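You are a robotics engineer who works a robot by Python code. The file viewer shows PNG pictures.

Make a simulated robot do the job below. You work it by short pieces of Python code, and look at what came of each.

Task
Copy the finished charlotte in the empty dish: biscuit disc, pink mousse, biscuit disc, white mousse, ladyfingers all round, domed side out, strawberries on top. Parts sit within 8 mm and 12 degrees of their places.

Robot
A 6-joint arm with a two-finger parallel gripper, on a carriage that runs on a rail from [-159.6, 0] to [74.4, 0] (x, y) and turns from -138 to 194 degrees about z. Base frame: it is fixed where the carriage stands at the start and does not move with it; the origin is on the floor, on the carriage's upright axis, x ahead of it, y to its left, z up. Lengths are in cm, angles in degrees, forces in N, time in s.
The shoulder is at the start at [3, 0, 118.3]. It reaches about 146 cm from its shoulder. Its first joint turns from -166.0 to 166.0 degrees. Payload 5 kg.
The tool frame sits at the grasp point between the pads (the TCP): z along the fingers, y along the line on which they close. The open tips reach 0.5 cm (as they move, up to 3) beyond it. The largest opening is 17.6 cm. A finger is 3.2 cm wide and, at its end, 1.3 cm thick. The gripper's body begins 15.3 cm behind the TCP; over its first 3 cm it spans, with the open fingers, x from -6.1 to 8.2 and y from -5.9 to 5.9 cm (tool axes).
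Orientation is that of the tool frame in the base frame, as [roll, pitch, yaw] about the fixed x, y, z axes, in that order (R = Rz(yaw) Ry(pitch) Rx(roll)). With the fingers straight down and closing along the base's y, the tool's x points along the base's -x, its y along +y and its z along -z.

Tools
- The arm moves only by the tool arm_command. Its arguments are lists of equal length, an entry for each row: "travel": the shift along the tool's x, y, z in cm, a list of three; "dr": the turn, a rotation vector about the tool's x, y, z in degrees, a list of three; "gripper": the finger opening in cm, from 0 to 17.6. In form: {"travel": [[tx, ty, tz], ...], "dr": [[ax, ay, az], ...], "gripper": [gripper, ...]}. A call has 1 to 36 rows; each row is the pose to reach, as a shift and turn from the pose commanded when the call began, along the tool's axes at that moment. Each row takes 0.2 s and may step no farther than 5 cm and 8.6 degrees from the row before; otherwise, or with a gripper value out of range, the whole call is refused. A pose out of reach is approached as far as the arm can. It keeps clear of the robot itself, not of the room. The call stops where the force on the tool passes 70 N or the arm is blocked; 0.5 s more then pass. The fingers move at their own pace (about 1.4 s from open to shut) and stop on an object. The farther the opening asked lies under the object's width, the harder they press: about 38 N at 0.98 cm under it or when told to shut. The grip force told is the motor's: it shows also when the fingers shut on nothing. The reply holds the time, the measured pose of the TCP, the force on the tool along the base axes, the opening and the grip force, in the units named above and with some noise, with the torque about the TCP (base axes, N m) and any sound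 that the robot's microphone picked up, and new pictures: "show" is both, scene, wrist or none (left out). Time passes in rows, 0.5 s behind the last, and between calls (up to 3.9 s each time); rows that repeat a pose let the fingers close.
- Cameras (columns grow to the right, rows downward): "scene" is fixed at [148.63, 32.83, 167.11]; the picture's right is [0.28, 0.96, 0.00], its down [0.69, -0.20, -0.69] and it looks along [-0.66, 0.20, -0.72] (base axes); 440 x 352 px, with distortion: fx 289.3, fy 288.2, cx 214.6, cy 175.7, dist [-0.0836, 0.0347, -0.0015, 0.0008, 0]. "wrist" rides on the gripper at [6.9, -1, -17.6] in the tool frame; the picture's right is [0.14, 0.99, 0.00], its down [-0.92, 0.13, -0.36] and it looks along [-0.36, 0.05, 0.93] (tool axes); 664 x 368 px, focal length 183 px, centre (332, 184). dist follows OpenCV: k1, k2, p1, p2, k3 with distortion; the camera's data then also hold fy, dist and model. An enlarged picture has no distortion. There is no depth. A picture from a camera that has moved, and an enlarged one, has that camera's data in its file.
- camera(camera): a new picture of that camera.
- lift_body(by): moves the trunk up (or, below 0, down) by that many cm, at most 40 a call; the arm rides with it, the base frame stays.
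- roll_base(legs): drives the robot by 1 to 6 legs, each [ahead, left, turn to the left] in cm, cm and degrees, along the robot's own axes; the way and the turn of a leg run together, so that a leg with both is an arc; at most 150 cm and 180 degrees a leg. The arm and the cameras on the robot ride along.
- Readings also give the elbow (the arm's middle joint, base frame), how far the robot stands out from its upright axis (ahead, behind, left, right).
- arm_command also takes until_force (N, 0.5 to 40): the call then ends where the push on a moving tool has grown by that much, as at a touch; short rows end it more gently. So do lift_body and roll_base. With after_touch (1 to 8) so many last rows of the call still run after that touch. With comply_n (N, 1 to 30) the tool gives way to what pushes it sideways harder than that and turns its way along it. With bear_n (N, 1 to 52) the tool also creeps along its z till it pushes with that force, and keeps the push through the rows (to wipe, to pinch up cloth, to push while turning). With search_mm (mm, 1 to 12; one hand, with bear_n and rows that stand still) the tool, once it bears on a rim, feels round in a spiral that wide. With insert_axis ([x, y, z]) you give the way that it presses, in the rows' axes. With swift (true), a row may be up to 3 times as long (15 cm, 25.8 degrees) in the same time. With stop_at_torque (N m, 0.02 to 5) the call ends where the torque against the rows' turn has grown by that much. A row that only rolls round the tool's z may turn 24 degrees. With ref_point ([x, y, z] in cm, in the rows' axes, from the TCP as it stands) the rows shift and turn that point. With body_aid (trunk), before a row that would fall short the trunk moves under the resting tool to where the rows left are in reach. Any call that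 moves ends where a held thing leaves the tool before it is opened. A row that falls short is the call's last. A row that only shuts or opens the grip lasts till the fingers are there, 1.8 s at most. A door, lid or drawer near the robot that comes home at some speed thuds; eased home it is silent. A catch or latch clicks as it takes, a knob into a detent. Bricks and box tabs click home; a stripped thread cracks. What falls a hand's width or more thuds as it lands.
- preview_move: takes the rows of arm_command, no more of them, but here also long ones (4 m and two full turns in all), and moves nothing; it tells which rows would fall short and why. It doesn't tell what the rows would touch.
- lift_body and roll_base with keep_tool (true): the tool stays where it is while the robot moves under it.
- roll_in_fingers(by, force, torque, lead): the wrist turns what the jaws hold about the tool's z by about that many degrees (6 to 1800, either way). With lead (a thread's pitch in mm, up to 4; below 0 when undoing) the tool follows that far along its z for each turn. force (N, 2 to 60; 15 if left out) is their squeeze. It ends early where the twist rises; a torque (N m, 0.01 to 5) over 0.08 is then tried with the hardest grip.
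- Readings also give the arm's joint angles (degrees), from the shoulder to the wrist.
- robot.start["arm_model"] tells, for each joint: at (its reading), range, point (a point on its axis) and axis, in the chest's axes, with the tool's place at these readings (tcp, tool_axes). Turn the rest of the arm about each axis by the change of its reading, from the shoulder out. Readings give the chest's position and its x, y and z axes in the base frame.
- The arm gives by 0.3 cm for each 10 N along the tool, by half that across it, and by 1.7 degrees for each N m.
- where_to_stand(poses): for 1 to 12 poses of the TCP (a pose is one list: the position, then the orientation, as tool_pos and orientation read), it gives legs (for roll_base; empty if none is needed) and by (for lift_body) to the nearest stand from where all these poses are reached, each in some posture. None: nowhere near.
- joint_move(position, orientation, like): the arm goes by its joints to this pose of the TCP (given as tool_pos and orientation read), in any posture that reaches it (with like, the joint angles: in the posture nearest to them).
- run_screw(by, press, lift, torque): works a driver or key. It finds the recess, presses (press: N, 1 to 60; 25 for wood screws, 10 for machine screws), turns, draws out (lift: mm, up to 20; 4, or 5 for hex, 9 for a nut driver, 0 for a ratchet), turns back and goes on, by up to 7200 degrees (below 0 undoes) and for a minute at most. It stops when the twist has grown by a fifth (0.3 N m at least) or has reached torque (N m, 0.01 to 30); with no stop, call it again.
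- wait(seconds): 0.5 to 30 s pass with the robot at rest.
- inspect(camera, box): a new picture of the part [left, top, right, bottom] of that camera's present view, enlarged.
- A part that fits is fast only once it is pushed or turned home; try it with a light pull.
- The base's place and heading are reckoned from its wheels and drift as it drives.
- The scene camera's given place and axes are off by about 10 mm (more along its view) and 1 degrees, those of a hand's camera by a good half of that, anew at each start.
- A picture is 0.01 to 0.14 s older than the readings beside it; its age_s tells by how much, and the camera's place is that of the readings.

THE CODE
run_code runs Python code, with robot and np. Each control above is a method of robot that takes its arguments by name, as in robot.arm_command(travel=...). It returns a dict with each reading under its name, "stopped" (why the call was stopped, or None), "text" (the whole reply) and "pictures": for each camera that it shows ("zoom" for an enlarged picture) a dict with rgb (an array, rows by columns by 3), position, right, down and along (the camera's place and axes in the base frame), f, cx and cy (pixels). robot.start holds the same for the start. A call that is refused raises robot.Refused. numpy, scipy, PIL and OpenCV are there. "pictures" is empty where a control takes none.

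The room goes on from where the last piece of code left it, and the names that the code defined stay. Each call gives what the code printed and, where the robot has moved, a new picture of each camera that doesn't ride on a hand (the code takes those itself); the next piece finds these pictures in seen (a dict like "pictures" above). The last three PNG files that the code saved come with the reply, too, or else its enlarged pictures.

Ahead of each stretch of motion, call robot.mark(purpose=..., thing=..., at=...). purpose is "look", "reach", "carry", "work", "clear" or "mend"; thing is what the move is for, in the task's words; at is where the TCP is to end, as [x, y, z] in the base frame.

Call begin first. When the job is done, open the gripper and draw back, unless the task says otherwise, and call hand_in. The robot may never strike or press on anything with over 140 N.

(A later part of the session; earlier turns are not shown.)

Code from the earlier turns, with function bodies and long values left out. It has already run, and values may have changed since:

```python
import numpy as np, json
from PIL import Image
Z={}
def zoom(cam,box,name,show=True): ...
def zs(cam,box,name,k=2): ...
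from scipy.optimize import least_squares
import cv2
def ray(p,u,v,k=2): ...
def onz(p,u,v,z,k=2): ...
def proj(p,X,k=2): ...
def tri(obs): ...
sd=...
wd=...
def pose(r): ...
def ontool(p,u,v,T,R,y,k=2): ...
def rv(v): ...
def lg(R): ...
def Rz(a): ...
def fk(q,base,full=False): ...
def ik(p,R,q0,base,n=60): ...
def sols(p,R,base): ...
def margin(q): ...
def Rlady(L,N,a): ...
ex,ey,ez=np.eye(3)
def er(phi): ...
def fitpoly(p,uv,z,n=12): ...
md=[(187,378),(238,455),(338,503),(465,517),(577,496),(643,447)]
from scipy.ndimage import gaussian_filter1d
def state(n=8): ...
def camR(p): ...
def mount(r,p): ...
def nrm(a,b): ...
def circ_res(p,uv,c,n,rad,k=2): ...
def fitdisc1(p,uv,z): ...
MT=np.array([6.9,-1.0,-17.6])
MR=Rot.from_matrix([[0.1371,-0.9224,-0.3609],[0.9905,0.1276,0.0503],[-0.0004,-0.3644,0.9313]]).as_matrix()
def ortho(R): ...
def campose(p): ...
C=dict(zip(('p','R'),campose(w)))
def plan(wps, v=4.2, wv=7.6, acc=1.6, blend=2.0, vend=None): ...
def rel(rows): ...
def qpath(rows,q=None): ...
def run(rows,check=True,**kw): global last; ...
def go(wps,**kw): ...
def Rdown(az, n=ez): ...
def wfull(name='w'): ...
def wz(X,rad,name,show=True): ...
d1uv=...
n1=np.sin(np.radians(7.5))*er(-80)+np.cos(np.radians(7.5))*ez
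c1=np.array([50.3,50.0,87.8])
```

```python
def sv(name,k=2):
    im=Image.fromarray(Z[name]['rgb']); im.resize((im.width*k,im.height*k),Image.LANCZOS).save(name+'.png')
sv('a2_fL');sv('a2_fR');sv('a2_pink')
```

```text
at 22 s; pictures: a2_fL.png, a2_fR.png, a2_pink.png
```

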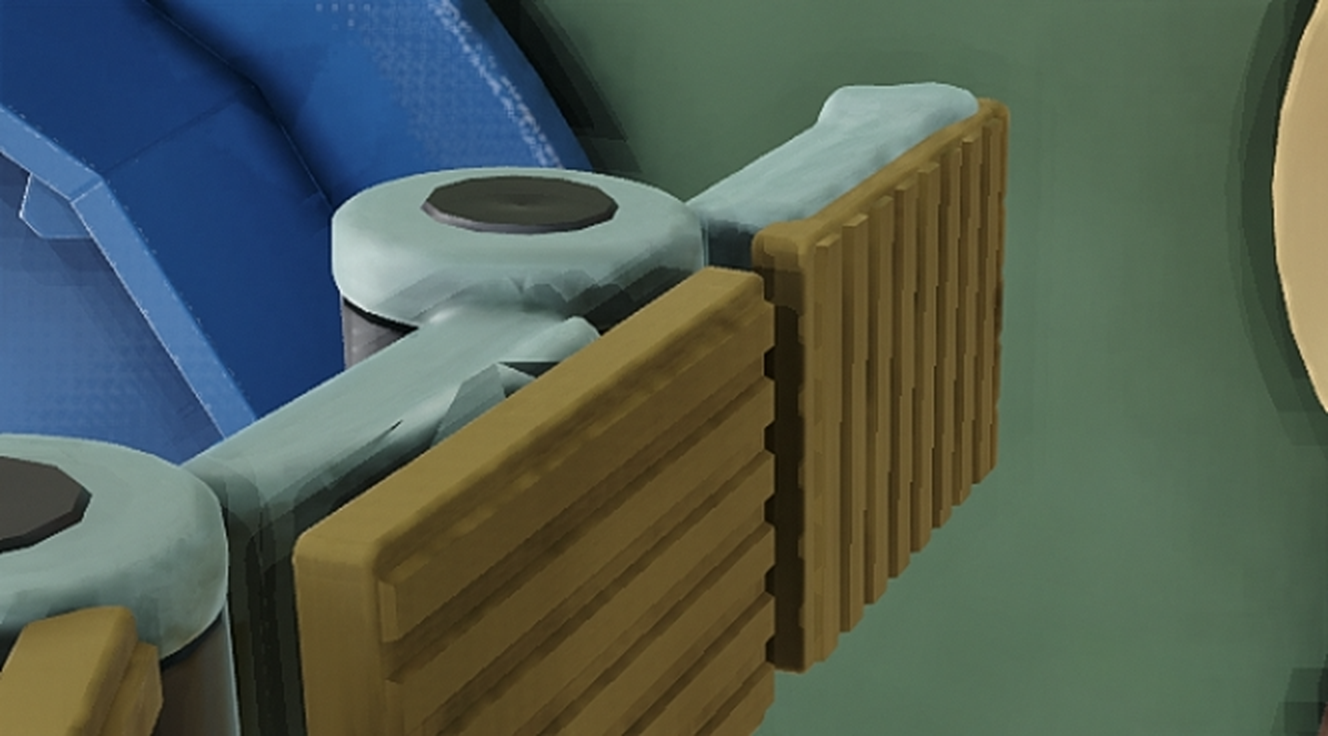

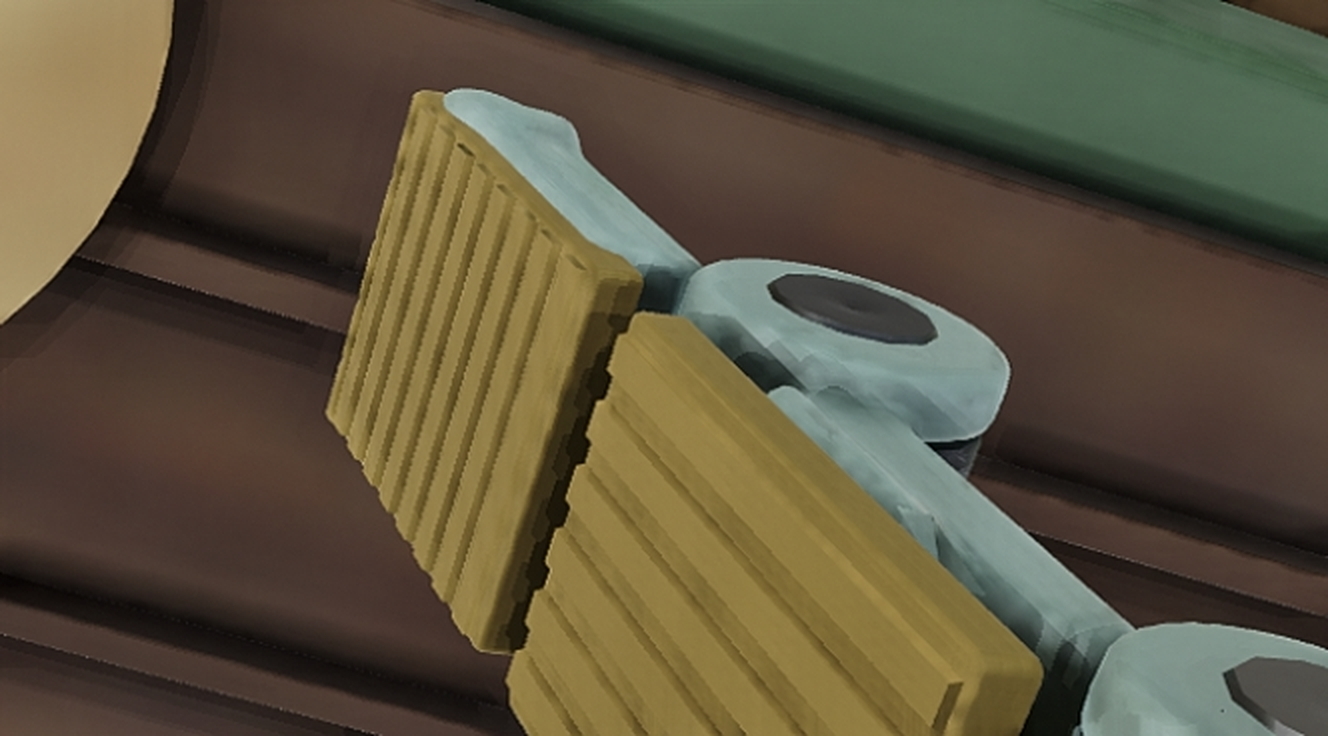

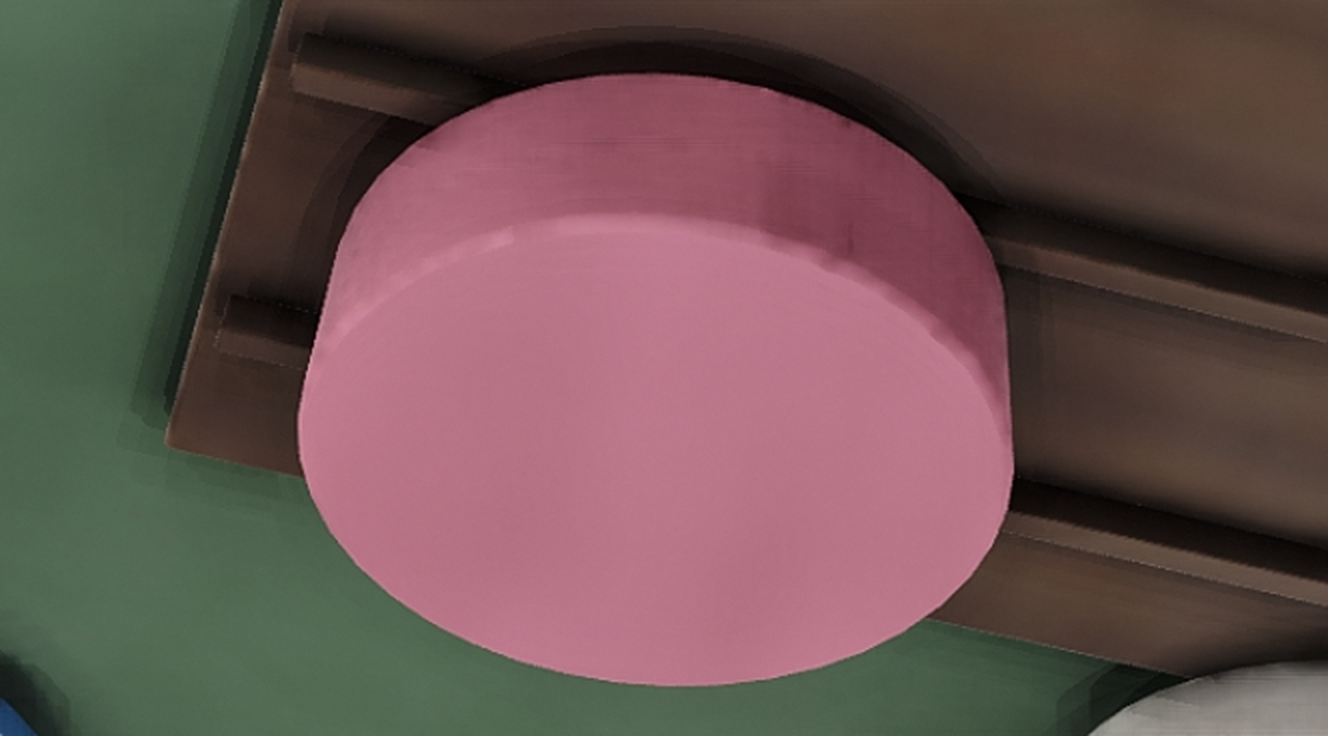

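```python
np.set_printoptions(precision=3)
VIEW={'s':Z['s_dish'],'w0':Z['w_dish'],'a1':Z['a1'],'a2':Z['a2']}
def vw(name): return {'s':'s','w':'w0'}.get(name.split('_')[0],name.split('_')[0])
OBS=[] # (picture,kind,uv,sigma px)
def add(pic,kind,uvs,s=1.5):
    for a in uvs: OBS.append([pic,kind,np.array(a,float),s,None])
add('s_dish','rim',sd,2);add('w_dish','rim',wd)
add('a1_dish','rim',[(592,61),(801,60),(979,151),(1065,296),(1049,449),(943,577),(782,645),(600,645),(443,577),(337,449),(326,297),(414,151)])
add('a1_dish','rimin',[(600,83),(794,83),(961,165),(1040,299),(1027,445),(927,565),(776,627),(607,627),(458,565),(360,446),(351,299),(431,166)],2)
add('a1_dish','ribfoot',[(617,499),(757,499),(885,442),(493,443),(413,338),(963,335)],3)
add('a1_dish','ribtop',[(609,590),(767,590),(907,533),(471,532),(393,421),(987,420)],3)
add('a2_dish','rim',[(575,108),(782,157),(966,290),(418,158),(366,289),(418,441),(548,579),(703,667)])
add('a2_dish','rimin',[(583,134),(778,178),(441,180),(393,296),(950,303)],2)
add('a2_dish','foot',[(880,124),(1047,241)],2.5)
add('a2_dish','ribtop',[(494,199),(443,305),(489,436),(588,550)],4)
add('a2_dish','ribfoot',[(556,266),(587,386),(681,499)],4)
add('s_dish','foot',[(473,535),(337,516),(230,459),(603,499)],3)
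add('a1_model','mrim',[(708,233),(841,240),(569,274),(477,346),(451,429)],2.5);add('a1_model','mfoot',[(660,138),(785,143),(530,176),(442,248)],2.5)
add('a2_model','mrim',[(577,205),(702,235),(460,218),(805,290),(852,356)],2.5);add('a2_model','mfoot',[(620,118),(742,143),(836,200),(511,128)],2.5)
add('s_model','mrim',md,3)
FP={'lb1':[('a1_lady',(1024,479)),('a2_dish',(315,602)),('w_lady',(845,95)),('s_lady1',(756,84))],
'lb0':[('a1_lady',(661,52)),('a2_lady',(132,63)),('w_lady',(357,44)),('s_lady1',(62,272))],
'b0':[('a1_board',(1116,42)),('a2_board',(1140,143)),('s_d2',(101,417))],
'b1':[('a1_board',(1117,539)),('a2_board',(748,596))],
'b2':[('a2_pink',(166,444)),('s_mousse',(689,632))],
'sg':[('a2_model',(1072,241)),('s_model',(133,260))]}
FING=[('a2_fL',12.06,-1,[(1009,100),(996,470),(812,240),(812,670)]),('a2_fR',12.06,1,[(416,90),(325,415),(598,277),(478,650)]),
('w_fingL',17.59,-1,[(952,97),(958,287),(790,172),(805,401)]),('w_lady',17.59,1,[(246,116),(192,262),(375,212),(305,386)])]
PAR={'mt':np.zeros(3),'mr':np.zeros(3),'fs':np.zeros(1),'dish':np.array([71.5,60.3,89.5,18.5]),'mod':np.array([61.5,92,15.]),'geo':np.array([7.25,6.85,3.0,5.7,0.6]),'fg':np.array([1.6,4.4,0.]),'tip12.06':np.array([1.5]),'tip17.59':np.array([-.5])}
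for v in VIEW: PAR['v_'+v]=np.zeros(6)
for k,o in FP.items(): PAR['p_'+k]=tri([ray(Z[a],*b) for a,b in o])[0]
def cam(p,P=None,v=None):
    # corrected picture
    P=P or PAR;q=dict(p);d=P.get('v_'+str(v),np.zeros(6))
    if p['rgb'].shape[1]==440:
        d=P['v_s'];pos=p['position']+d[:3];Rc=rv(np.radians(d[3:]))@ortho(camR(p))
    else:
        T,R=campose(p);T=T+d[:3];R=rv(np.radians(d[3:]))@R
        pos=T+R@(MT+P['mt']);Rc=R@rv(np.radians(P['mr']))@MR;q['T']=T;q['R']=R
        s=1+P['fs'][0];q['f']=p['f']*s
    q['position']=pos;q['right'],q['down'],q['along']=Rc.T;return q
def mpt(kind,k,P):
    Ro,Ri,H,Rr,hr=P['geo'];cx,cy,z,ph=P['dish']
    if kind[0]=='m': cx,cy,ph=P['mod'];kind=kind[1:]
    rad,dz={'rim':(Ro,0),'rimin':(Ri,0),'foot':(Ro,-H),'ribfoot':(Rr,-H),'ribtop':(Rr,-hr)}[kind]
    return np.array([cx,cy,z+dz])+rad*er(ph+30*k)
def assoc():
    for o in OBS:
        if o[4] is None:
            c=cam(Z[o[0]],PAR,vw(o[0]));X=np.array([mpt(o[1],k,PAR) for k in range(12)])
            if o[0][0]=='s' and not PAR['v_s'].any(): X=X+[1.1,-2.8,0]
            o[4]=int(np.argmin(np.linalg.norm(proj(c,X)-o[2],axis=1)))
VS={'s':[1.5]*3+[1.2]*3,'w0':[.5,.2,.05,.08,.08,.4]}
def resid(P,parts=False):
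    cs={};out={}
    def gc(n):
        if n not in cs: cs[n]=cam(Z[n],P,vw(n))
        return cs[n]
    for n,kind,uv,s,k in OBS: out.setdefault(n+':'+kind,[]).extend((proj(gc(n),mpt(kind,k,P))[0]-uv)/s)
    for k,o in FP.items():
        for n,uv in o: out.setdefault(k,[]).extend((proj(gc(n),P['p_'+k])[0]-uv)/2.)
    hw,ln,dg=P['fg']
    for n,g,sg,uvs in FING:
        c=gc(n);tz=P['tip%.2f'%g][0];X=np.array([[hw,0,tz],[-hw,0,tz],[hw,0,tz-ln],[-hw,0,tz-ln]])+[0,sg*(g/2+dg),0]
        out[n+':f']=((proj(c,c['T']+X@c['R'].T)-uvs)/(Z[n]['f']/250)).ravel()
    out['prior']=np.r_[P['mt']/.6,P['mr']/.7,P['fs']/.003,(hw-1.6)/.08,dg/.05]
    for v in VIEW: out['pv'+v]=P['v_'+v]/VS.get(v,[.04]*3+[.07]*3)
    return out if parts else np.concatenate([np.array(x) for x in out.values()])
def solve(verbose=True):
    assoc();ks=list(PAR);sz=np.cumsum([0]+[len(PAR[k]) for k in ks])
    un=lambda x:{k:x[a:b] for k,a,b in zip(ks,sz[:-1],sz[1:])}
    r=least_squares(lambda x:resid(un(x)),np.concatenate([PAR[k] for k in ks]),loss='soft_l1',f_scale=2,x_scale='jac',max_nfev=40)
    PAR.update(un(r.x));sg=un(np.sqrt(np.diag(np.linalg.pinv(r.jac.T@r.jac))))
    if verbose:
        for k in ks:print(k,PAR[k],'+-',sg[k])
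        print({k:round(float(np.sqrt(np.mean(np.square(v)))),1) for k,v in resid(PAR,True).items()})
solve()
```

```text
mt [-0.308  0.125  1.713] +- [0.051 0.032 0.533]
mr [ 0.373 -0.246 -0.603] +- [0.074 0.082 0.083]
fs [-0.002] +- [0.003]
dish [71.569 60.634 86.994 18.723] +- [0.081 0.145 0.585 0.107]
mod [61.229 93.407 14.659] +- [0.091 0.316 0.312]
geo [7.375 6.9   2.842 6.175 0.368] +- [0.037 0.037 0.029 0.04  0.036]
fg [1.562 4.121 0.02 ] +- [0.014 0.042 0.041]
tip12.06 [2.703] +- [0.548]
tip17.59 [0.973] +- [0.543]
v_s [ 1.253  1.754 -1.246 -0.016  0.509 -0.57 ] +- [0.524 0.384 0.603 0.18  0.155 0.147]
v_w0 [ 0.106 -0.145  0.023 -0.004  0.016 -0.124] +- [0.155 0.117 0.05  0.07  0.075 0.127]
v_a1 [-0.033 -0.041 -0.053  0.024 -0.063  0.025] +- [0.041 0.045 0.041 0.058 0.065 0.057]
v_a2 [0.031 0.047 0.033 0.029 0.019 0.02 ] +- [0.041 0.048 0.041 0.059 0.06  0.057]
p_lb1 [86.561 73.219 83.527] +- [0.157 0.219 0.599]
p_lb0 [87.509 48.083 83.553] +- [0.157 0.11  0.597]
p_b0 [26.306 47.596 85.768] +- [0.768 0.224 0.881]
p_b1 [22.471 78.148 83.019] +- [1.12  1.273 1.078]
p_b2 [52.516 77.755 83.753] +- [0.078 0.256 0.597]
p_sg [48.06  89.835 83.006] +- [0.123 0.328 0.602]
{'s_dish:rim': 1.1, 'w_dish:rim': 0.8, 'a1_dish:rim': 1.0, 'a1_dish:rimin': 0.8, 'a1_dish:ribfoot': 1.2, 'a1_dish:ribtop': 1.5, 'a2_dish:rim': 1.0, 'a2_dish:rimin': 0.8, 'a2_dish:foot': 0.9, 'a2_dish:ribtop': 0.7, 'a2_dish:ribfoot': 0.6, 's_dish:foot': 0.7, 'a1_model:mrim': 0.7, 'a1_model:mfoot': 0.7, 'a2_model:mrim': 0.8, 'a2_model:mfoot': 0.6, 's_model:mrim': 0.9, 'lb1': 0.8, 'lb0': 0.9, 'b0': 0.4, 'b1': 0.1, 'b2': 0.2, 'sg': 0.1, 'a2_fL:f': 1.3, 'a2_fR:f': 1.2, 'w_fingL:f': 1.2, 'w_lady:f': 1.4, 'prior': 1.1, 'pvs': 0.7, 'pvw0': 0.4, 'pva1': 0.9, 'pva2': 0.7}
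at 22 s; pictures: none, as the robot has not moved
```

```python
from scipy.ndimage import map_coordinates, gaussian_filter
_res0=resid
def resid(P,parts=False):
    o=_res0(P,True);o['tipprior']=(P['tip17.59']-0.5)/0.1
    return o if parts else np.concatenate([np.array(x) for x in o.values()])
solve(False);print({k:PAR[k] for k in ('mt','mr','dish','mod','geo','tip12.06','tip17.59','p_lb1','p_b2','p_sg')})
def gc(n): return cam(Z[n],PAR,vw(n))
def frame(n):
    x=np.cross(ey,n);x/=np.linalg.norm(x);return np.c_[x,np.cross(n,x),n]
TH=np.radians(np.arange(0,360,3))
def cyl(x,ch=0.12):
    # top centre(3), slope(2), radius, height
    Rm=frame(nrm(x[3],x[4]));r,h=x[5],x[6]
    L=np.concatenate([np.c_[rr*np.cos(TH),rr*np.sin(TH),np.full(len(TH),zz)] for rr,zz in ((r-ch,0),(r,-ch),(r,-h+ch),(r-ch,-h))])
    return x[:3]+L@Rm.T
def score(rgb,kind):
    a=gaussian_filter(rgb.astype(float),(.7,.7,0));R,G,B=a[...,0],a[...,1],a[...,2]
    return {'yellow':R*1.0+G*0.3-B*0.5,'pink':R-0.3*G,'white':(R+B)/2,'red':R-G,'yb':R-B,'pb':R-0.5*B,'blue':B-G*0.5-R*0.5}[kind]
def edges(c,X,kind,w,step=6,thr=2.5):
    uv=proj(c,X,1).astype(np.float32);h=cv2.convexHull(uv)[:,0].astype(float);h=np.r_[h,h[:1]]
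    s=np.r_[0,np.cumsum(np.linalg.norm(np.diff(h,axis=0),axis=1))];t=np.arange(0,s[-1],step)
    f=lambda t:np.c_[np.interp(t%s[-1],s,h[:,0]),np.interp(t%s[-1],s,h[:,1])]
    P=f(t);D=f(t+1.5)-f(t-1.5);D/=np.linalg.norm(D,axis=1)[:,None];N=np.c_[D[:,1],-D[:,0]]
    if ((P-P.mean(0))*N).sum()<0:N=-N
    S=score(c['rgb'],kind);H,W=S.shape;o=np.arange(-w,w+.01,.25);E=[];NN=[]
    for p,n,d in zip(P,N,D):
        q=p+np.outer(o,n)
        if q.min()<1 or q[:,0].max()>W-2 or q[:,1].max()>H-2:continue
        v=np.mean([map_coordinates(S,[(q+k*d)[:,1],(q+k*d)[:,0]],order=1) for k in(-1,0,1)],0);g=-gaussian_filter1d(v,2,order=1)*4;i=g.argmax()
        if g[i]>thr and 0<i<len(o)-1:E.append(q[i]);NN.append(n)
    return np.array(E).reshape(-1,2),np.array(NN).reshape(-1,2)
def fitshape(fun,x0,cams,kind,ws=(14,6,3),prior=None,wt=None,draw=None,step=6,mask=None):
    x=np.array(x0,float);wt=wt or [1]*len(cams);kinds=kind if isinstance(kind,list) else [kind]*len(cams)
    for w in ws:
        X=fun(x);Es=[edges(c,X,k,w,step) for c,k in zip(cams,kinds)]
        if mask: Es=[(E[m],N[m]) for c,(E,N) in zip(cams,Es) for m in [mask(c,E)]]
        def f(x,parts=False):
            X=fun(x);r=[((proj(c,X,1)@N.T).max(0)-(E*N).sum(1))*k for c,(E,N),k in zip(cams,Es,wt)]
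            if parts:return r
            if prior is not None:r.append(prior(x))
            return np.concatenate(r)
        r=least_squares(f,x,loss='cauchy',f_scale=max(.7,w/5),x_scale='jac',diff_step=None,max_nfev=40);x=r.x
    info=[(len(a),round(float(np.median(np.abs(a))),2)) if len(a) else (0,0) for a in f(x,True)]
    if draw:
        ims=[]
        for c,(E,N) in zip(cams,Es):
            im=np.ascontiguousarray(cv2.resize(c['rgb'],None,fx=2,fy=2,interpolation=cv2.INTER_CUBIC));h=cv2.convexHull(proj(c,fun(x)).astype(np.float32))
            cv2.polylines(im,[np.round(h*8).astype(np.int32)],True,(0,255,255),1,cv2.LINE_AA,3)
            for e in E:cv2.circle(im,tuple(np.round(e*2+.5).astype(int)),2,(255,0,0),-1)
            pad=np.zeros((736,1328,3),np.uint8);pad[:im.shape[0],:im.shape[1]]=im;ims.append(pad)
        if len(ims)>1:
            if len(ims)%2:ims.append(ims[0]*0)
            ims=[cv2.resize(np.concatenate([np.concatenate(ims[i:i+2],1) for i in range(0,len(ims),2)]),None,fx=.6,fy=.6,interpolation=cv2.INTER_AREA)]
        Image.fromarray(ims[0]).save(draw+'.png')
    return x,info
def tiltinfo(x): return 'tilt %.1f az %.0f'%(np.degrees(np.arctan(np.hypot(x[3],x[4]))),np.degrees(np.arctan2(x[4],x[3])))
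def initdisc(obs,x0):
    r=least_squares(lambda x:np.concatenate([circ_res(gc(n),uv,x[:3],nrm(x[3],x[4]),x[5]) for n,uv in obs]),x0);return r.x
x=initdisc([('a1_d1',d1uv),('a2_d1',[(395,380),(690,90),(985,380),(690,672),(480,175),(900,175),(900,585),(480,585)]),('s_d1',[(226,385),(250,322),(320,262),(440,227),(530,240),(590,285),(610,340),(590,400),(520,460),(400,494),(310,487),(245,445)])],[50,50.5,86,0,-.15,5.2]);print(x,tiltinfo(x))
D1,info=fitshape(cyl,np.r_[x,1.2],[gc(n) for n in('a2_d1','a1_d1b','s_d1','a1_d1')],'yellow',draw='fit');print(D1,tiltinfo(D1),info)
```

```text
{'mt': array([-0.314,  0.124,  1.269]), 'mr': array([ 0.375, -0.245, -0.615]), 'dish': array([71.558, 60.598, 87.461, 18.738]), 'mod': array([61.216, 93.339, 14.677]), 'geo': array([7.369, 6.894, 2.839, 6.17 , 0.367]), 'tip12.06': array([2.243]), 'tip17.59': array([0.515]), 'p_lb1': array([86.534, 73.176, 83.998]), 'p_b2': array([52.515, 77.698, 84.222]), 'p_sg': array([48.058, 89.766, 83.476])}
[50.153 50.488 86.222  0.037 -0.141  5.162] tilt 8.3 az -75
[50.045 50.577 85.982  0.009 -0.194  5.212  1.19 ] tilt 11.0 az -87 [(154, 0.16), (159, 0.16), (73, 2.79), (152, 0.17)]
at 22 s; pictures: fit.png
```

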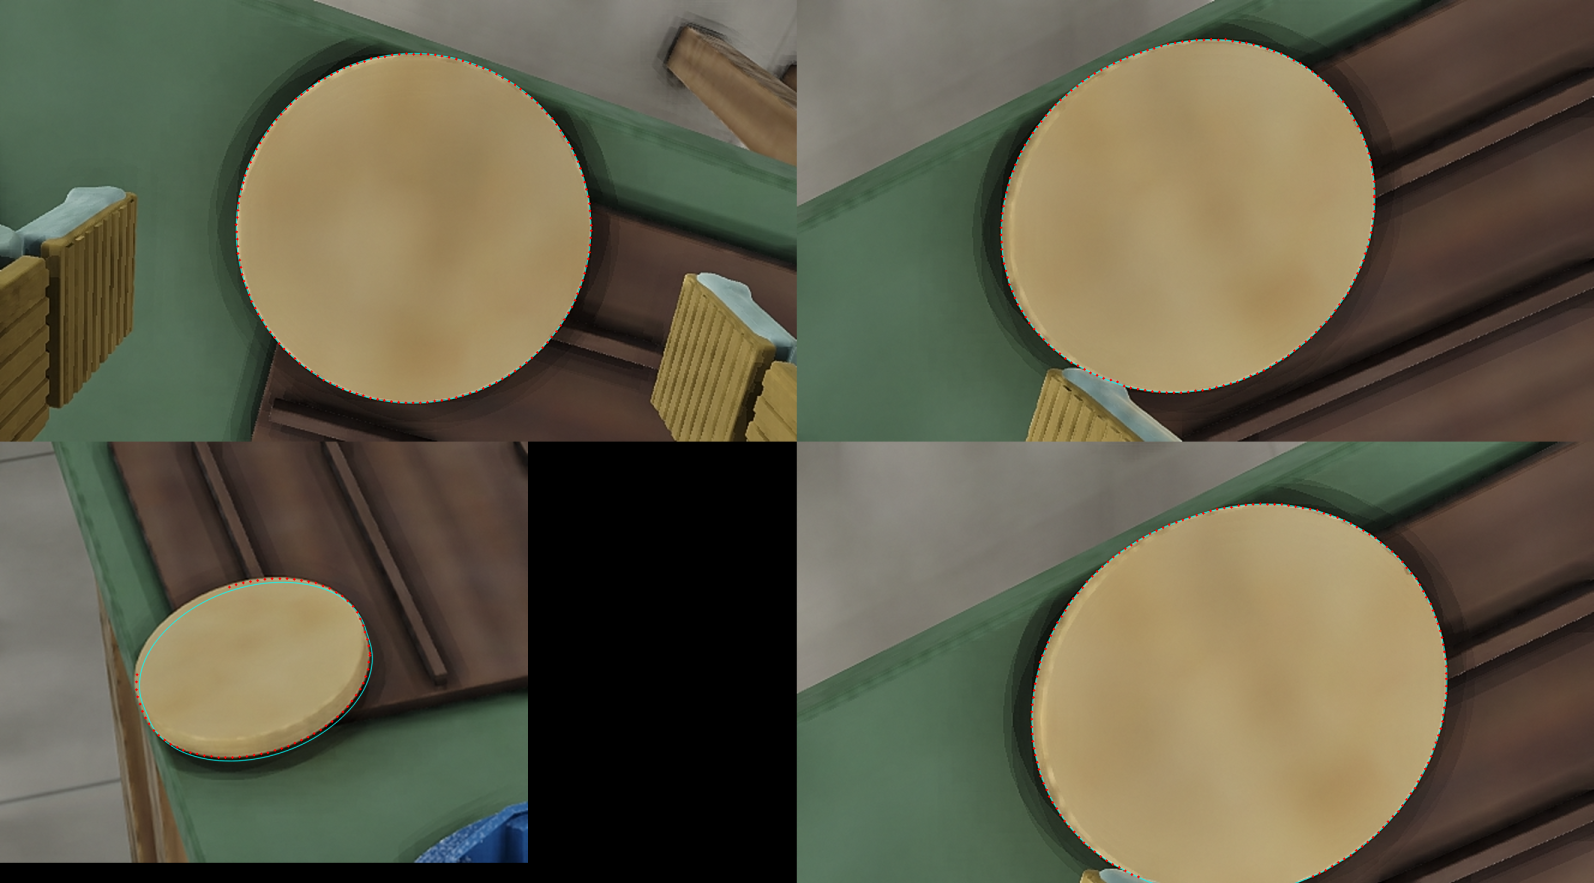

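```python
SH={}
def addshape(name,fun,x0,pics,kind,prior=None):
    PAR['x_'+name]=np.array(x0,float);SH[name]=dict(fun=fun,pics=pics,kind=kind,E={},prior=prior)
def reedge(w,names=None):
    for nm,s in SH.items():
        if names and nm not in names: continue
        X=s['fun'](PAR['x_'+nm])
        for n in s['pics']: s['E'][n]=edges(gc(n),X,s['kind'],w,step=12)
_res1=resid
def resid(P,parts=False):
    o=_res1(P,True)
    for nm,s in SH.items():
        X=s['fun'](P['x_'+nm])
        for n,(E,N) in s['E'].items():
            if len(E):o[nm+'@'+n]=((proj(cam(Z[n],P,vw(n)),X,1)@N.T).max(0)-(E*N).sum(1))/0.8
        if s['prior']:o[nm+'pr']=s['prior'](P['x_'+nm],P)
    return o if parts else np.concatenate([np.array(x) for x in o.values()])
addshape('d1',cyl,[50.1,50.5,86.15,.03,-.15,5.2,1.2],['a2_d1','a1_d1b','s_d1'],'yellow')
x=initdisc([('s_mousse',[(266,460),(310,398),(420,371),(530,395),(579,460),(540,528),(420,556),(305,525)]),('a2_pink',[(300,420),(400,280),(620,222),(850,270),(1012,450),(900,635),(680,686),(420,605)])],[46,70,88,0,0,5.2]);print(x)
addshape('pink',cyl,np.r_[x,2.7],['s_mousse','a2_pink'],'pink')
x=initdisc([('s_d2',[(304,325),(335,272),(450,242),(560,262),(635,305),(663,350),(630,402),(520,432),(400,412),(330,370)]),('a1_board',[(1000,340),(1040,260),(1120,192),(1200,170),(1248,215),(1215,295),(1130,370),(1050,389)])],[26,58,86,0,.15,5.2]);print(x)
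addshape('d2',cyl,np.r_[x,1.2],['s_d2','a1_d2'],'yellow',prior=lambda x,P:(x[5:]-P['x_d1'][5:])/.02)
import time;t=time.time()
for w in (10,4):
    reedge(w);solve(w==4)
print(time.time()-t)
for k in ('d1','d2','pink'):print(k,tiltinfo(PAR['x_'+k]))
```

```text
[45.604 70.604 87.786  0.011  0.007  5.192]
[26.81  58.698 87.056  0.001  0.128  5.134]
mt [-0.332  0.118  1.29 ] +- [0.048 0.03  0.134]
mr [ 0.355 -0.214 -0.62 ] +- [0.07  0.077 0.081]
fs [-0.003] +- [0.002]
dish [71.603 60.673 87.353 18.745] +- [0.077 0.133 0.205 0.104]
mod [61.206 93.521 14.787] +- [0.089 0.287 0.304]
geo [7.389 6.917 2.852 6.192 0.371] +- [0.034 0.034 0.028 0.039 0.036]
fg [1.559 4.114 0.008] +- [0.014 0.041 0.039]
tip12.06 [2.24] +- [0.109]
tip17.59 [0.516] +- [0.099]
v_s [ 0.71   0.833 -0.985  0.517  0.268 -0.771] +- [0.465 0.225 0.31  0.086 0.083 0.102]
v_w0 [ 0.186 -0.186  0.015 -0.022  0.01  -0.107] +- [0.151 0.117 0.049 0.071 0.074 0.125]
v_a1 [-0.027 -0.062 -0.052  0.01  -0.086  0.018] +- [0.038 0.044 0.038 0.056 0.062 0.052]
v_a2 [0.025 0.076 0.039 0.017 0.049 0.042] +- [0.038 0.046 0.04  0.056 0.06  0.053]
p_lb1 [86.568 73.243 83.915] +- [0.149 0.205 0.23 ]
p_lb0 [87.561 48.093 83.928] +- [0.15  0.106 0.227]
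p_b0 [24.22  48.092 84.391] +- [0.379 0.128 0.347]
p_b1 [22.227 78.365 83.264] +- [1.104 1.253 0.948]
p_b2 [52.49  77.936 84.028] +- [0.076 0.222 0.223]
p_sg [47.994 90.079 83.284] +- [0.12  0.284 0.232]
x_d1 [50.014 50.61  85.925  0.005 -0.187  5.222  1.302] +- [0.05  0.091 0.207 0.004 0.004 0.026 0.035]
x_pink [45.639 70.753 87.697  0.004 -0.     5.243  2.79 ] +- [0.079 0.177 0.2   0.002 0.004 0.026 0.033]
x_d2 [25.789 59.271 86.16  -0.005  0.129  5.227  1.305] +- [0.171 0.138 0.21  0.003 0.002 0.027 0.033]
{'s_dish:rim': 1.3, 'w_dish:rim': 0.8, 'a1_dish:rim': 1.0, 'a1_dish:rimin': 0.8, 'a1_dish:ribfoot': 1.2, 'a1_dish:ribtop': 1.5, 'a2_dish:rim': 1.0, 'a2_dish:rimin': 0.9, 'a2_dish:foot': 0.9, 'a2_dish:ribtop': 0.7, 'a2_dish:ribfoot': 0.6, 's_dish:foot': 0.7, 'a1_model:mrim': 0.8, 'a1_model:mfoot': 0.7, 'a2_model:mrim': 0.9, 'a2_model:mfoot': 0.6, 's_model:mrim': 1.0, 'lb1': 0.6, 'lb0': 1.0, 'b0': 0.5, 'b1': 0.2, 'b2': 0.3, 'sg': 0.2, 'a2_fL:f': 1.3, 'a2_fR:f': 1.2, 'w_fingL:f': 1.2, 'w_lady:f': 1.3, 'prior': 0.9, 'pvs': 0.5, 'pvw0': 0.5, 'pva1': 1.0, 'pva2': 1.0, 'tipprior': 0.2, 'd1@a2_d1': 0.2, 'd1@a1_d1b': 0.3, 'd1@s_d1': 0.2, 'pink@s_mousse': 0.2, 'pink@a2_pink': 0.3, 'd2@s_d2': 0.7, 'd2@a1_d2': 0.3, 'd2pr': 0.2}
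47.518330335617065
d1 tilt 10.6 az -89
d2 tilt 7.4 az 92
pink tilt 0.2 az -1
at 22 s; pictures: none, as the robot has not moved
```

```python
def tip(g): return 3-10+np.sqrt(100-(g/2-2.2)**2)
def grip(g,n=1):
    return run([(C['p'],C['R'],g)]*n,check=False)
x=PAR['x_d1'];n1=nrm(x[3],x[4]);Rg=Rdown(272,n1)
pg=x[:3]+n1*(tip(10.4)-0.68)
robot.mark(purpose='reach',thing='biscuit disc',at=pg.tolist())
go([(pg+n1*2,Rg,11.8),(pg,Rg,11.6)],vend=0.6,blend=1)
grip(10.0,2)
wfull('a3');wz(x[:3],7,'a3_d1');zs('scene',[160,118,210,160],'s_tmp')
```

```text
t 24.2 rows 6 pos [50.03 50.36 87.63] err [ 0.007  0.093 -0.123] [-0.033 -0.042 -0.043] rot [ 0.29  -0.187 -0.456] [ 0.193 -0.218 -0.345] g 11.55 0.0 F [0.0, 0.2, -1.1] q [ -6.  20. 142.  29.   9. -54.]  
t 25.0 rows 2 pos [50.03 50.35 87.64] err [ 0.007  0.083 -0.113] [-0.03  -0.025 -0.049] rot [ 0.291 -0.185  0.144] [ 0.294 -0.387  0.192] g 10.29 9.7 F [-0.6, 0.8, -0.7] q [ -6.  20. 142.  30.   9. -55.]
at 25 s; pictures: scene, a3.png, a3_d1.png, s_tmp.png
```

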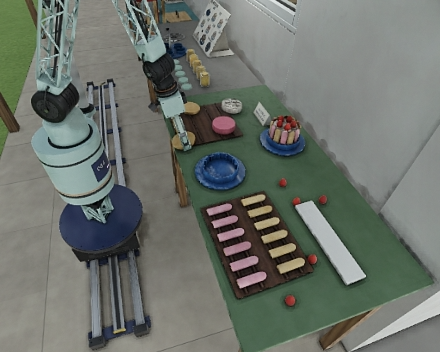

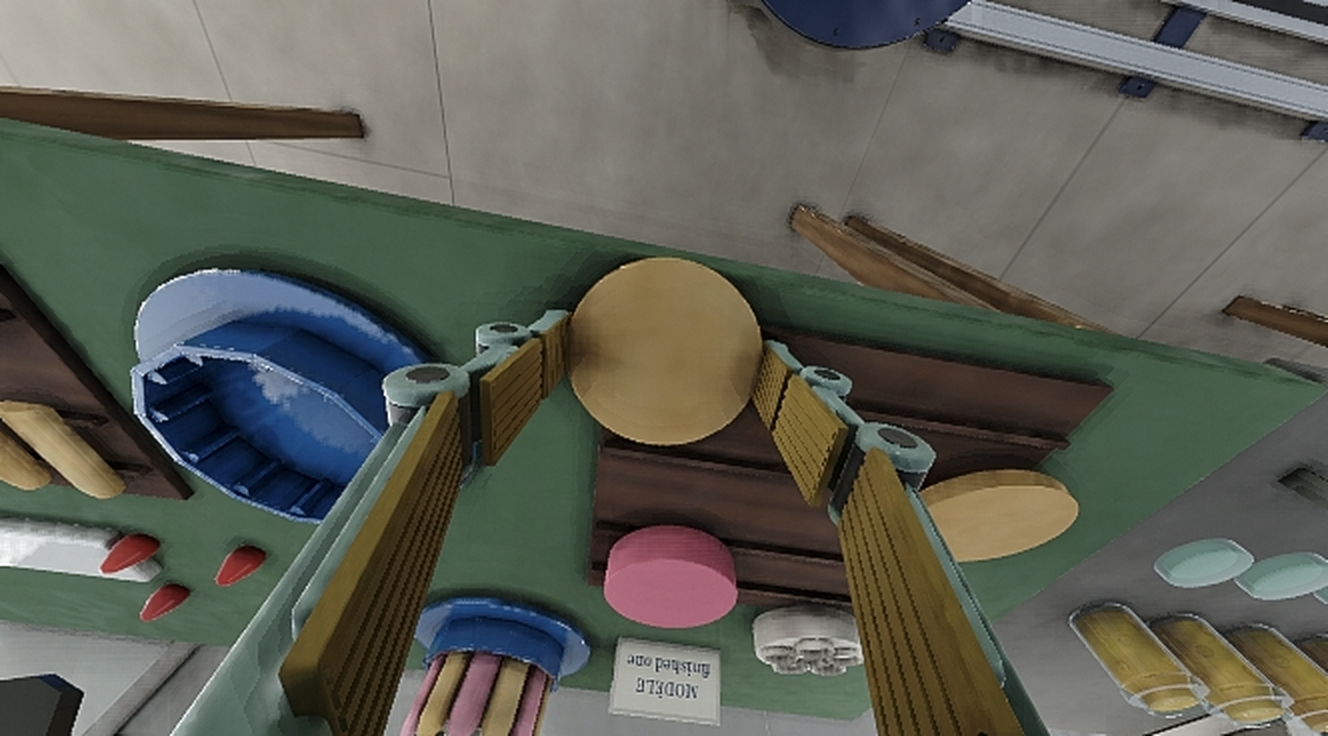

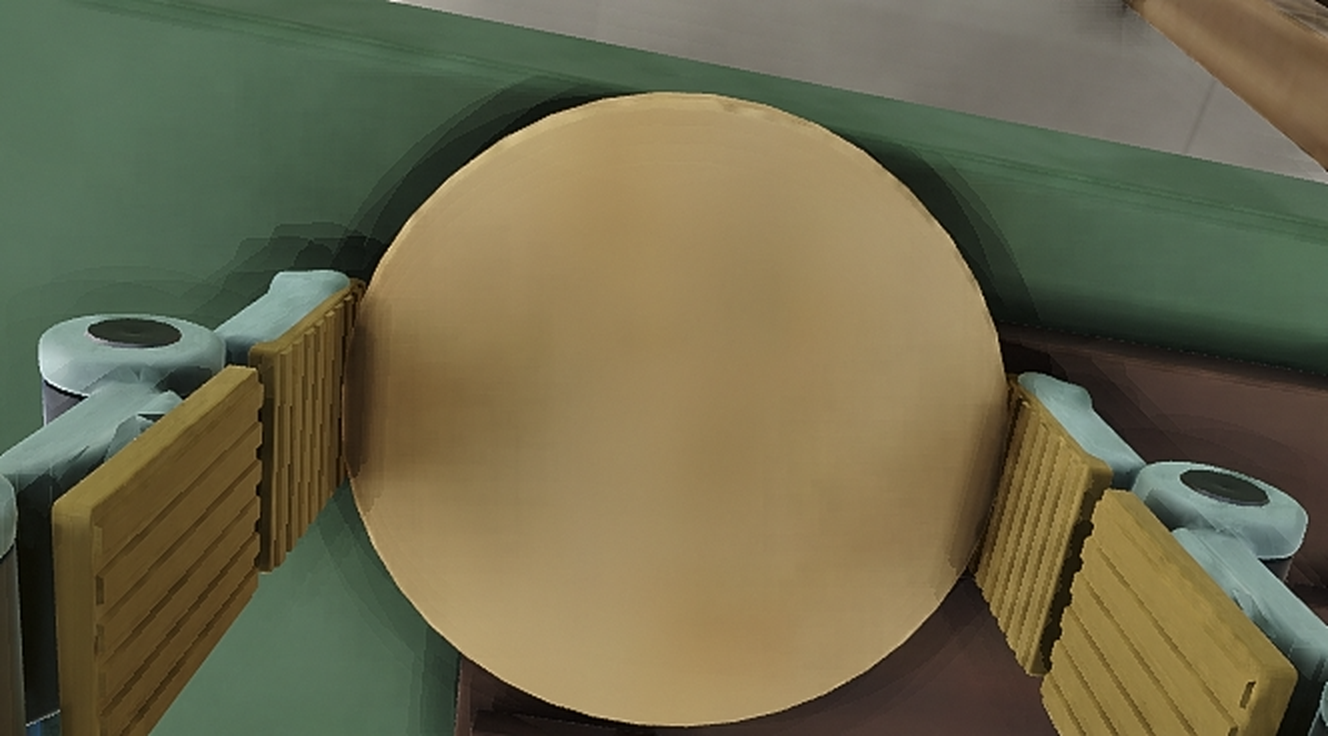

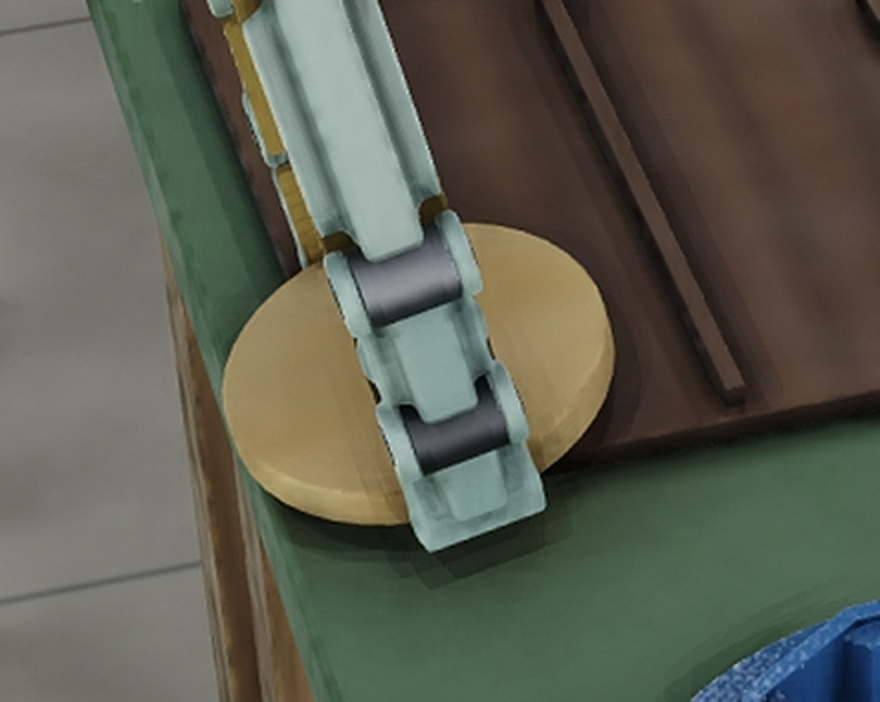

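```python
zoom('wrist',[60,160,200,265],'a3_dish',False);zoom('wrist',[298,258,372,318],'a3_pink',False);zoom('wrist',[455,230,545,285],'a3_d2',False);zoom('wrist',[370,298,435,342],'a3_white',False)
c=gc('a3_d1');T,R=c['T'],c['R']
for uv in [(430,551),(546,512)]:
    o,d=ray(gc('s_tmp'),*uv);o=R.T@(o-T);d=R.T@d
    print([ (o+d*(y-o[1])/d[1]) for y in (-6.15,-6.45)])
print(ontool(c,363,280,T,R,-5.15),ontool(c,1010,374,T,R,5.15))
def intool(fun,c): return lambda x:c['T']+fun(x)@c['R'].T
def cylT(x): return cyl(np.r_[x[0],-x[1],-x[2],x[3:]])*[1,-1,-1]
def held(name,kind,r,h,z0,draw='fit'):
    c=gc(name);x,info=fitshape(intool(cylT,c),[0,0,z0,0,0,r,h],[c],kind,prior=lambda x:np.r_[(x[5]-r)*1e3,(x[6]-h)*1e3,x[3:5]*30],draw=draw,ws=(10,5,3));print('in hand',x,info);return x
held('a3_d1','yellow',5.2,1.3,1.85)
```

```text
[array([ 1.55 , -6.15 ,  3.041]), array([ 1.562, -6.45 ,  2.774])]
[array([-1.623, -6.15 ,  3.197]), array([-1.601, -6.45 ,  2.929])]
[ 1.551 -5.15   2.531] [1.569 5.15  2.53 ]
in hand [-0.121 -0.041  1.657 -0.003  0.015  5.2    1.3  ] [(168, 0.2)]
at 25 s; pictures: fit.png
```

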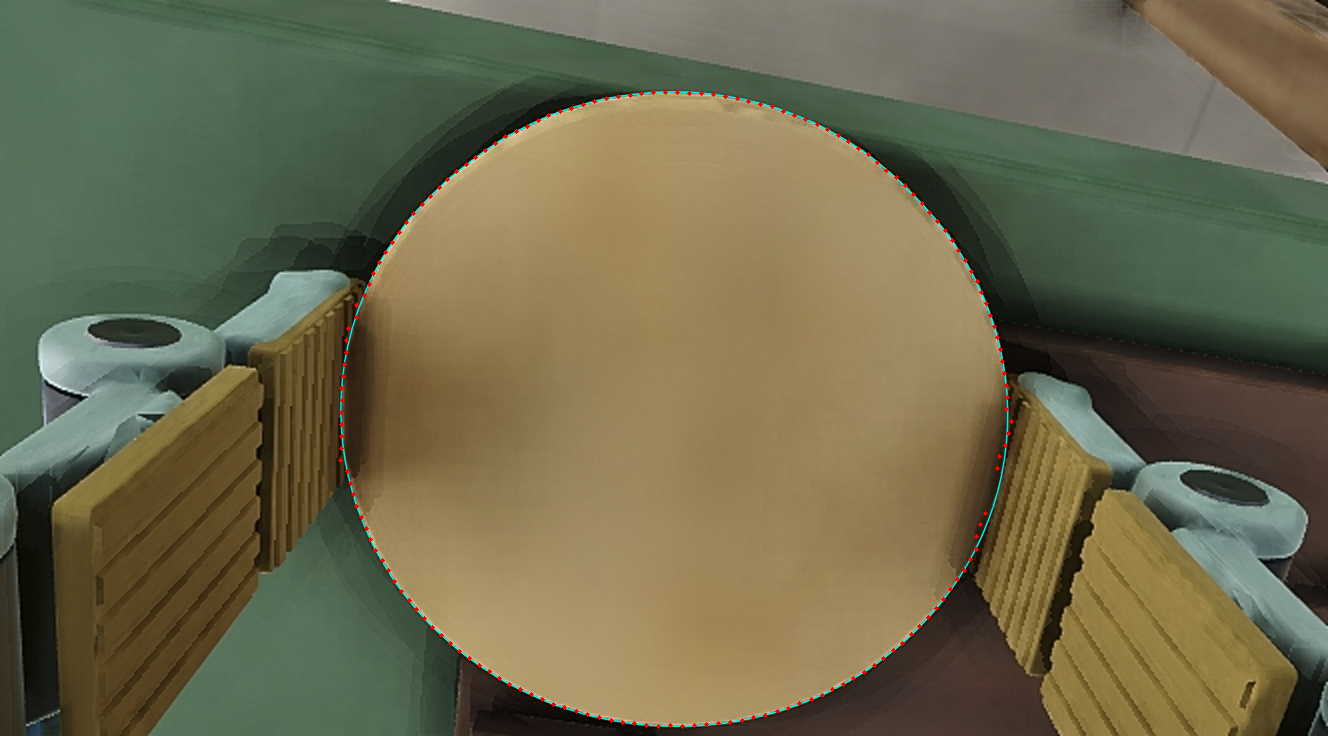

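```python
dc=PAR['dish'];Rp=Rdown(273.7)
robot.mark(purpose='carry',thing='biscuit disc',at=[dc[0],dc[1],90.2])
go([(C['p']+[0,0,6],C['R'],10.0),([dc[0]-3,dc[1]-1,93.8],Rp,10.0),([dc[0],dc[1],92.2],Rp,10.0)],v=3.5,acc=1.2,vend=0.7,blend=3)
wfull('a4');wz([dc[0],dc[1],88],9,'a4_dish');zs('scene',[190,140,250,195],'s_tmp')
```

```text
t 28.0 rows 13 pos [71.84 60.77 92.18] err [ 0.237  0.097 -0.02 ] [ 0.016  0.035 -0.066] rot [ 0.094  0.106 -0.3  ] [-0.151  0.07  -0.12 ] g 10.29 9.1 F [0.4, -0.1, -0.4] q [  5.  30. 109.   0.  41. -38.]
at 28 s; pictures: scene, a4.png, a4_dish.png, s_tmp.png
```

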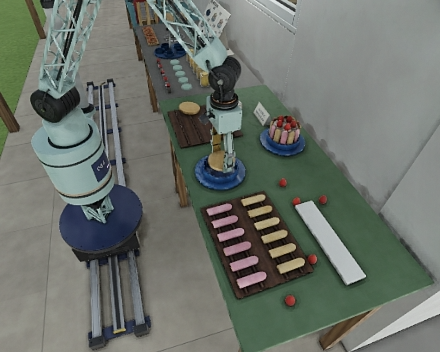

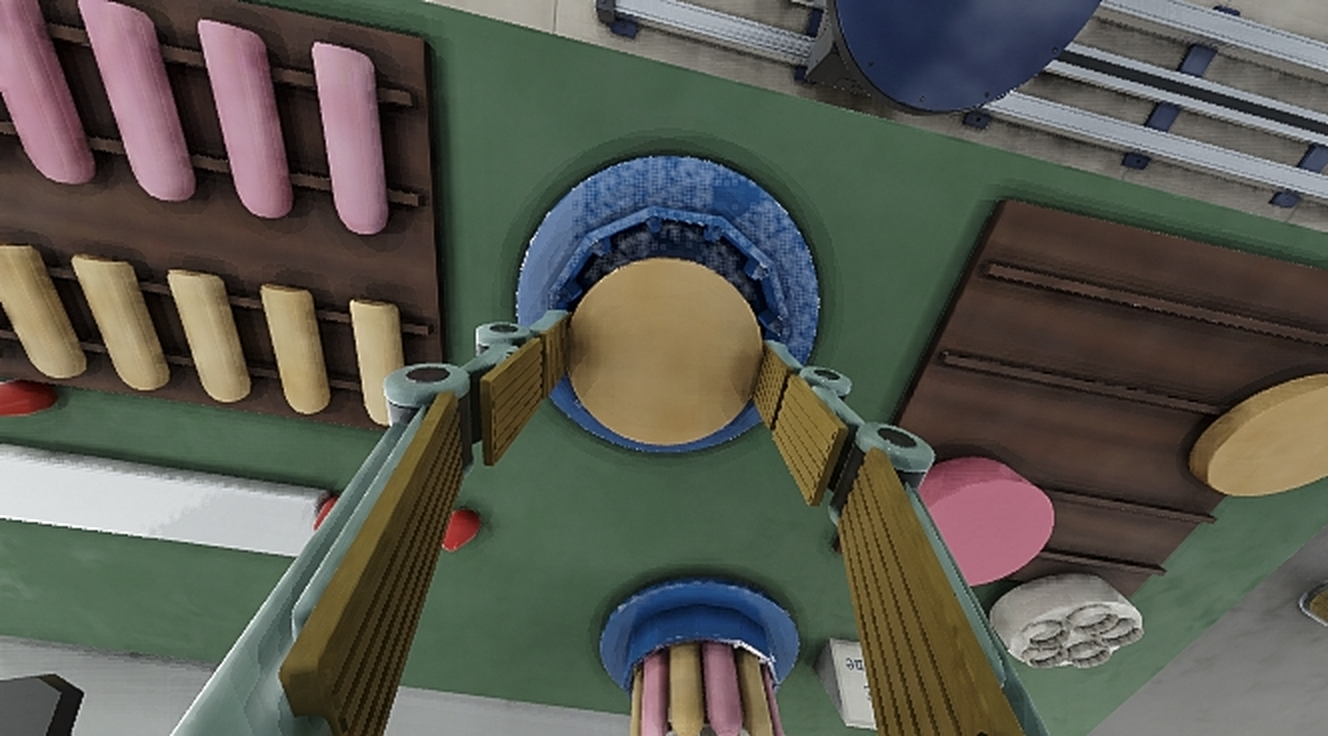

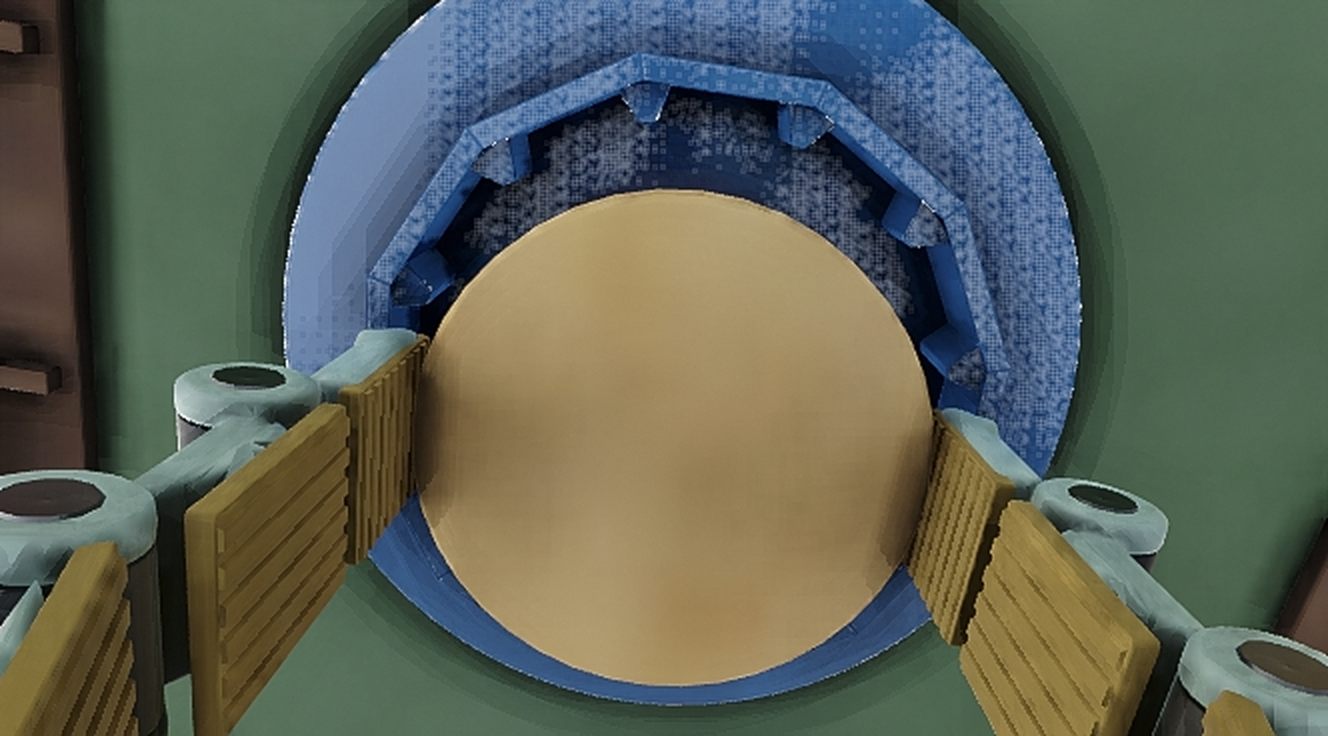

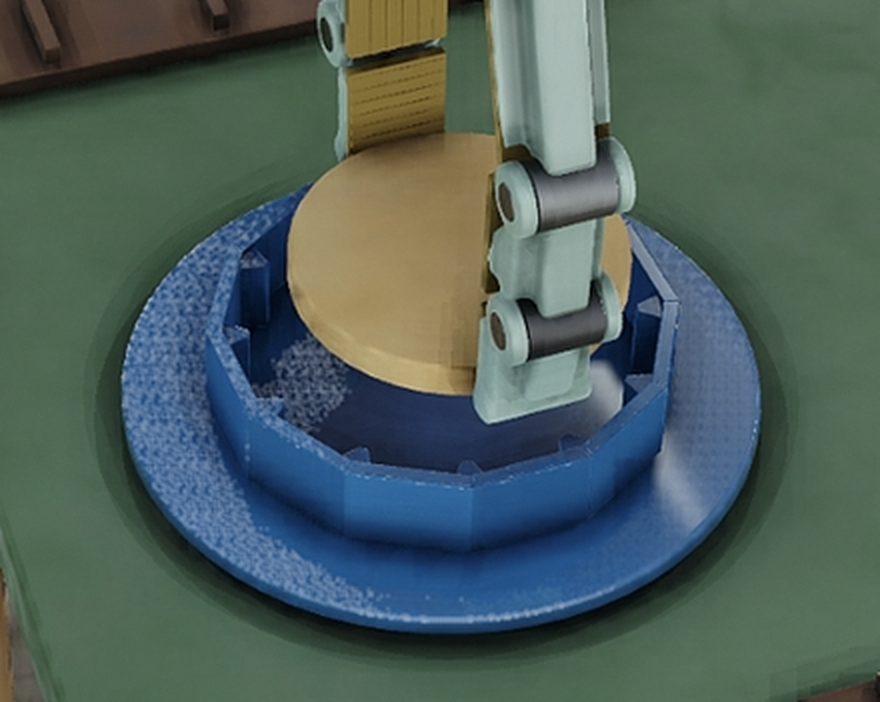

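```python
zoom('wrist',[0,0,225,220],'a4_ladyall',False);zoom('wrist',[140,10,230,125],'a4_p0',False);zoom('wrist',[75,125,215,220],'a4_y0',False);zoom('wrist',[490,280,580,340],'a4_white',False);zoom('wrist',[450,222,535,297],'a4_pink',False);zoom('wrist',[585,180,664,255],'a4_d2',False)
def cam(p,P=None,v=None):
    P=P or PAR;q=dict(p);d=P.get('v_'+str(v),np.zeros(6))
    if '_c' not in p: p['_c']=ortho(camR(p)) if p['rgb'].shape[1]==440 else campose(p)
    if p['rgb'].shape[1]==440:
        d=P['v_s'];pos=p['position']+d[:3];Rc=rv(np.radians(d[3:]))@p['_c']
    else:
        T,R=p['_c'];T=T+d[:3];R=rv(np.radians(d[3:]))@R
        pos=T+R@(MT+P['mt']);Rc=R@rv(np.radians(P['mr']))@MR;q['T']=T;q['R']=R
        q['f']=p['f']*(1+P['fs'][0])
    q['position']=pos;q['right'],q['down'],q['along']=Rc.T;return q
def frame(n):
    x=np.array([n[2],0,-n[0]]);x/=np.linalg.norm(x);return np.array([x,[n[1]*x[2],n[2]*x[0]-n[0]*x[2],-n[1]*x[0]],n]).T
def addview(v): VIEW[v]=Z[v];PAR['v_'+v]=np.zeros(6)
addview('a3');addview('a4')
add('a4_dish','rim',[(640,53),(826,81),(963,203),(1006,372),(469,130),(369,277)],2)
add('a4_dish','rimin',[(644,82),(814,104),(944,218),(482,149),(391,285)],3)
sv('a3_dish');sv('a4_p0');sv('a4_y0')
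```

```text
at 28 s; pictures: a3_dish.png, a4_p0.png, a4_y0.png
```

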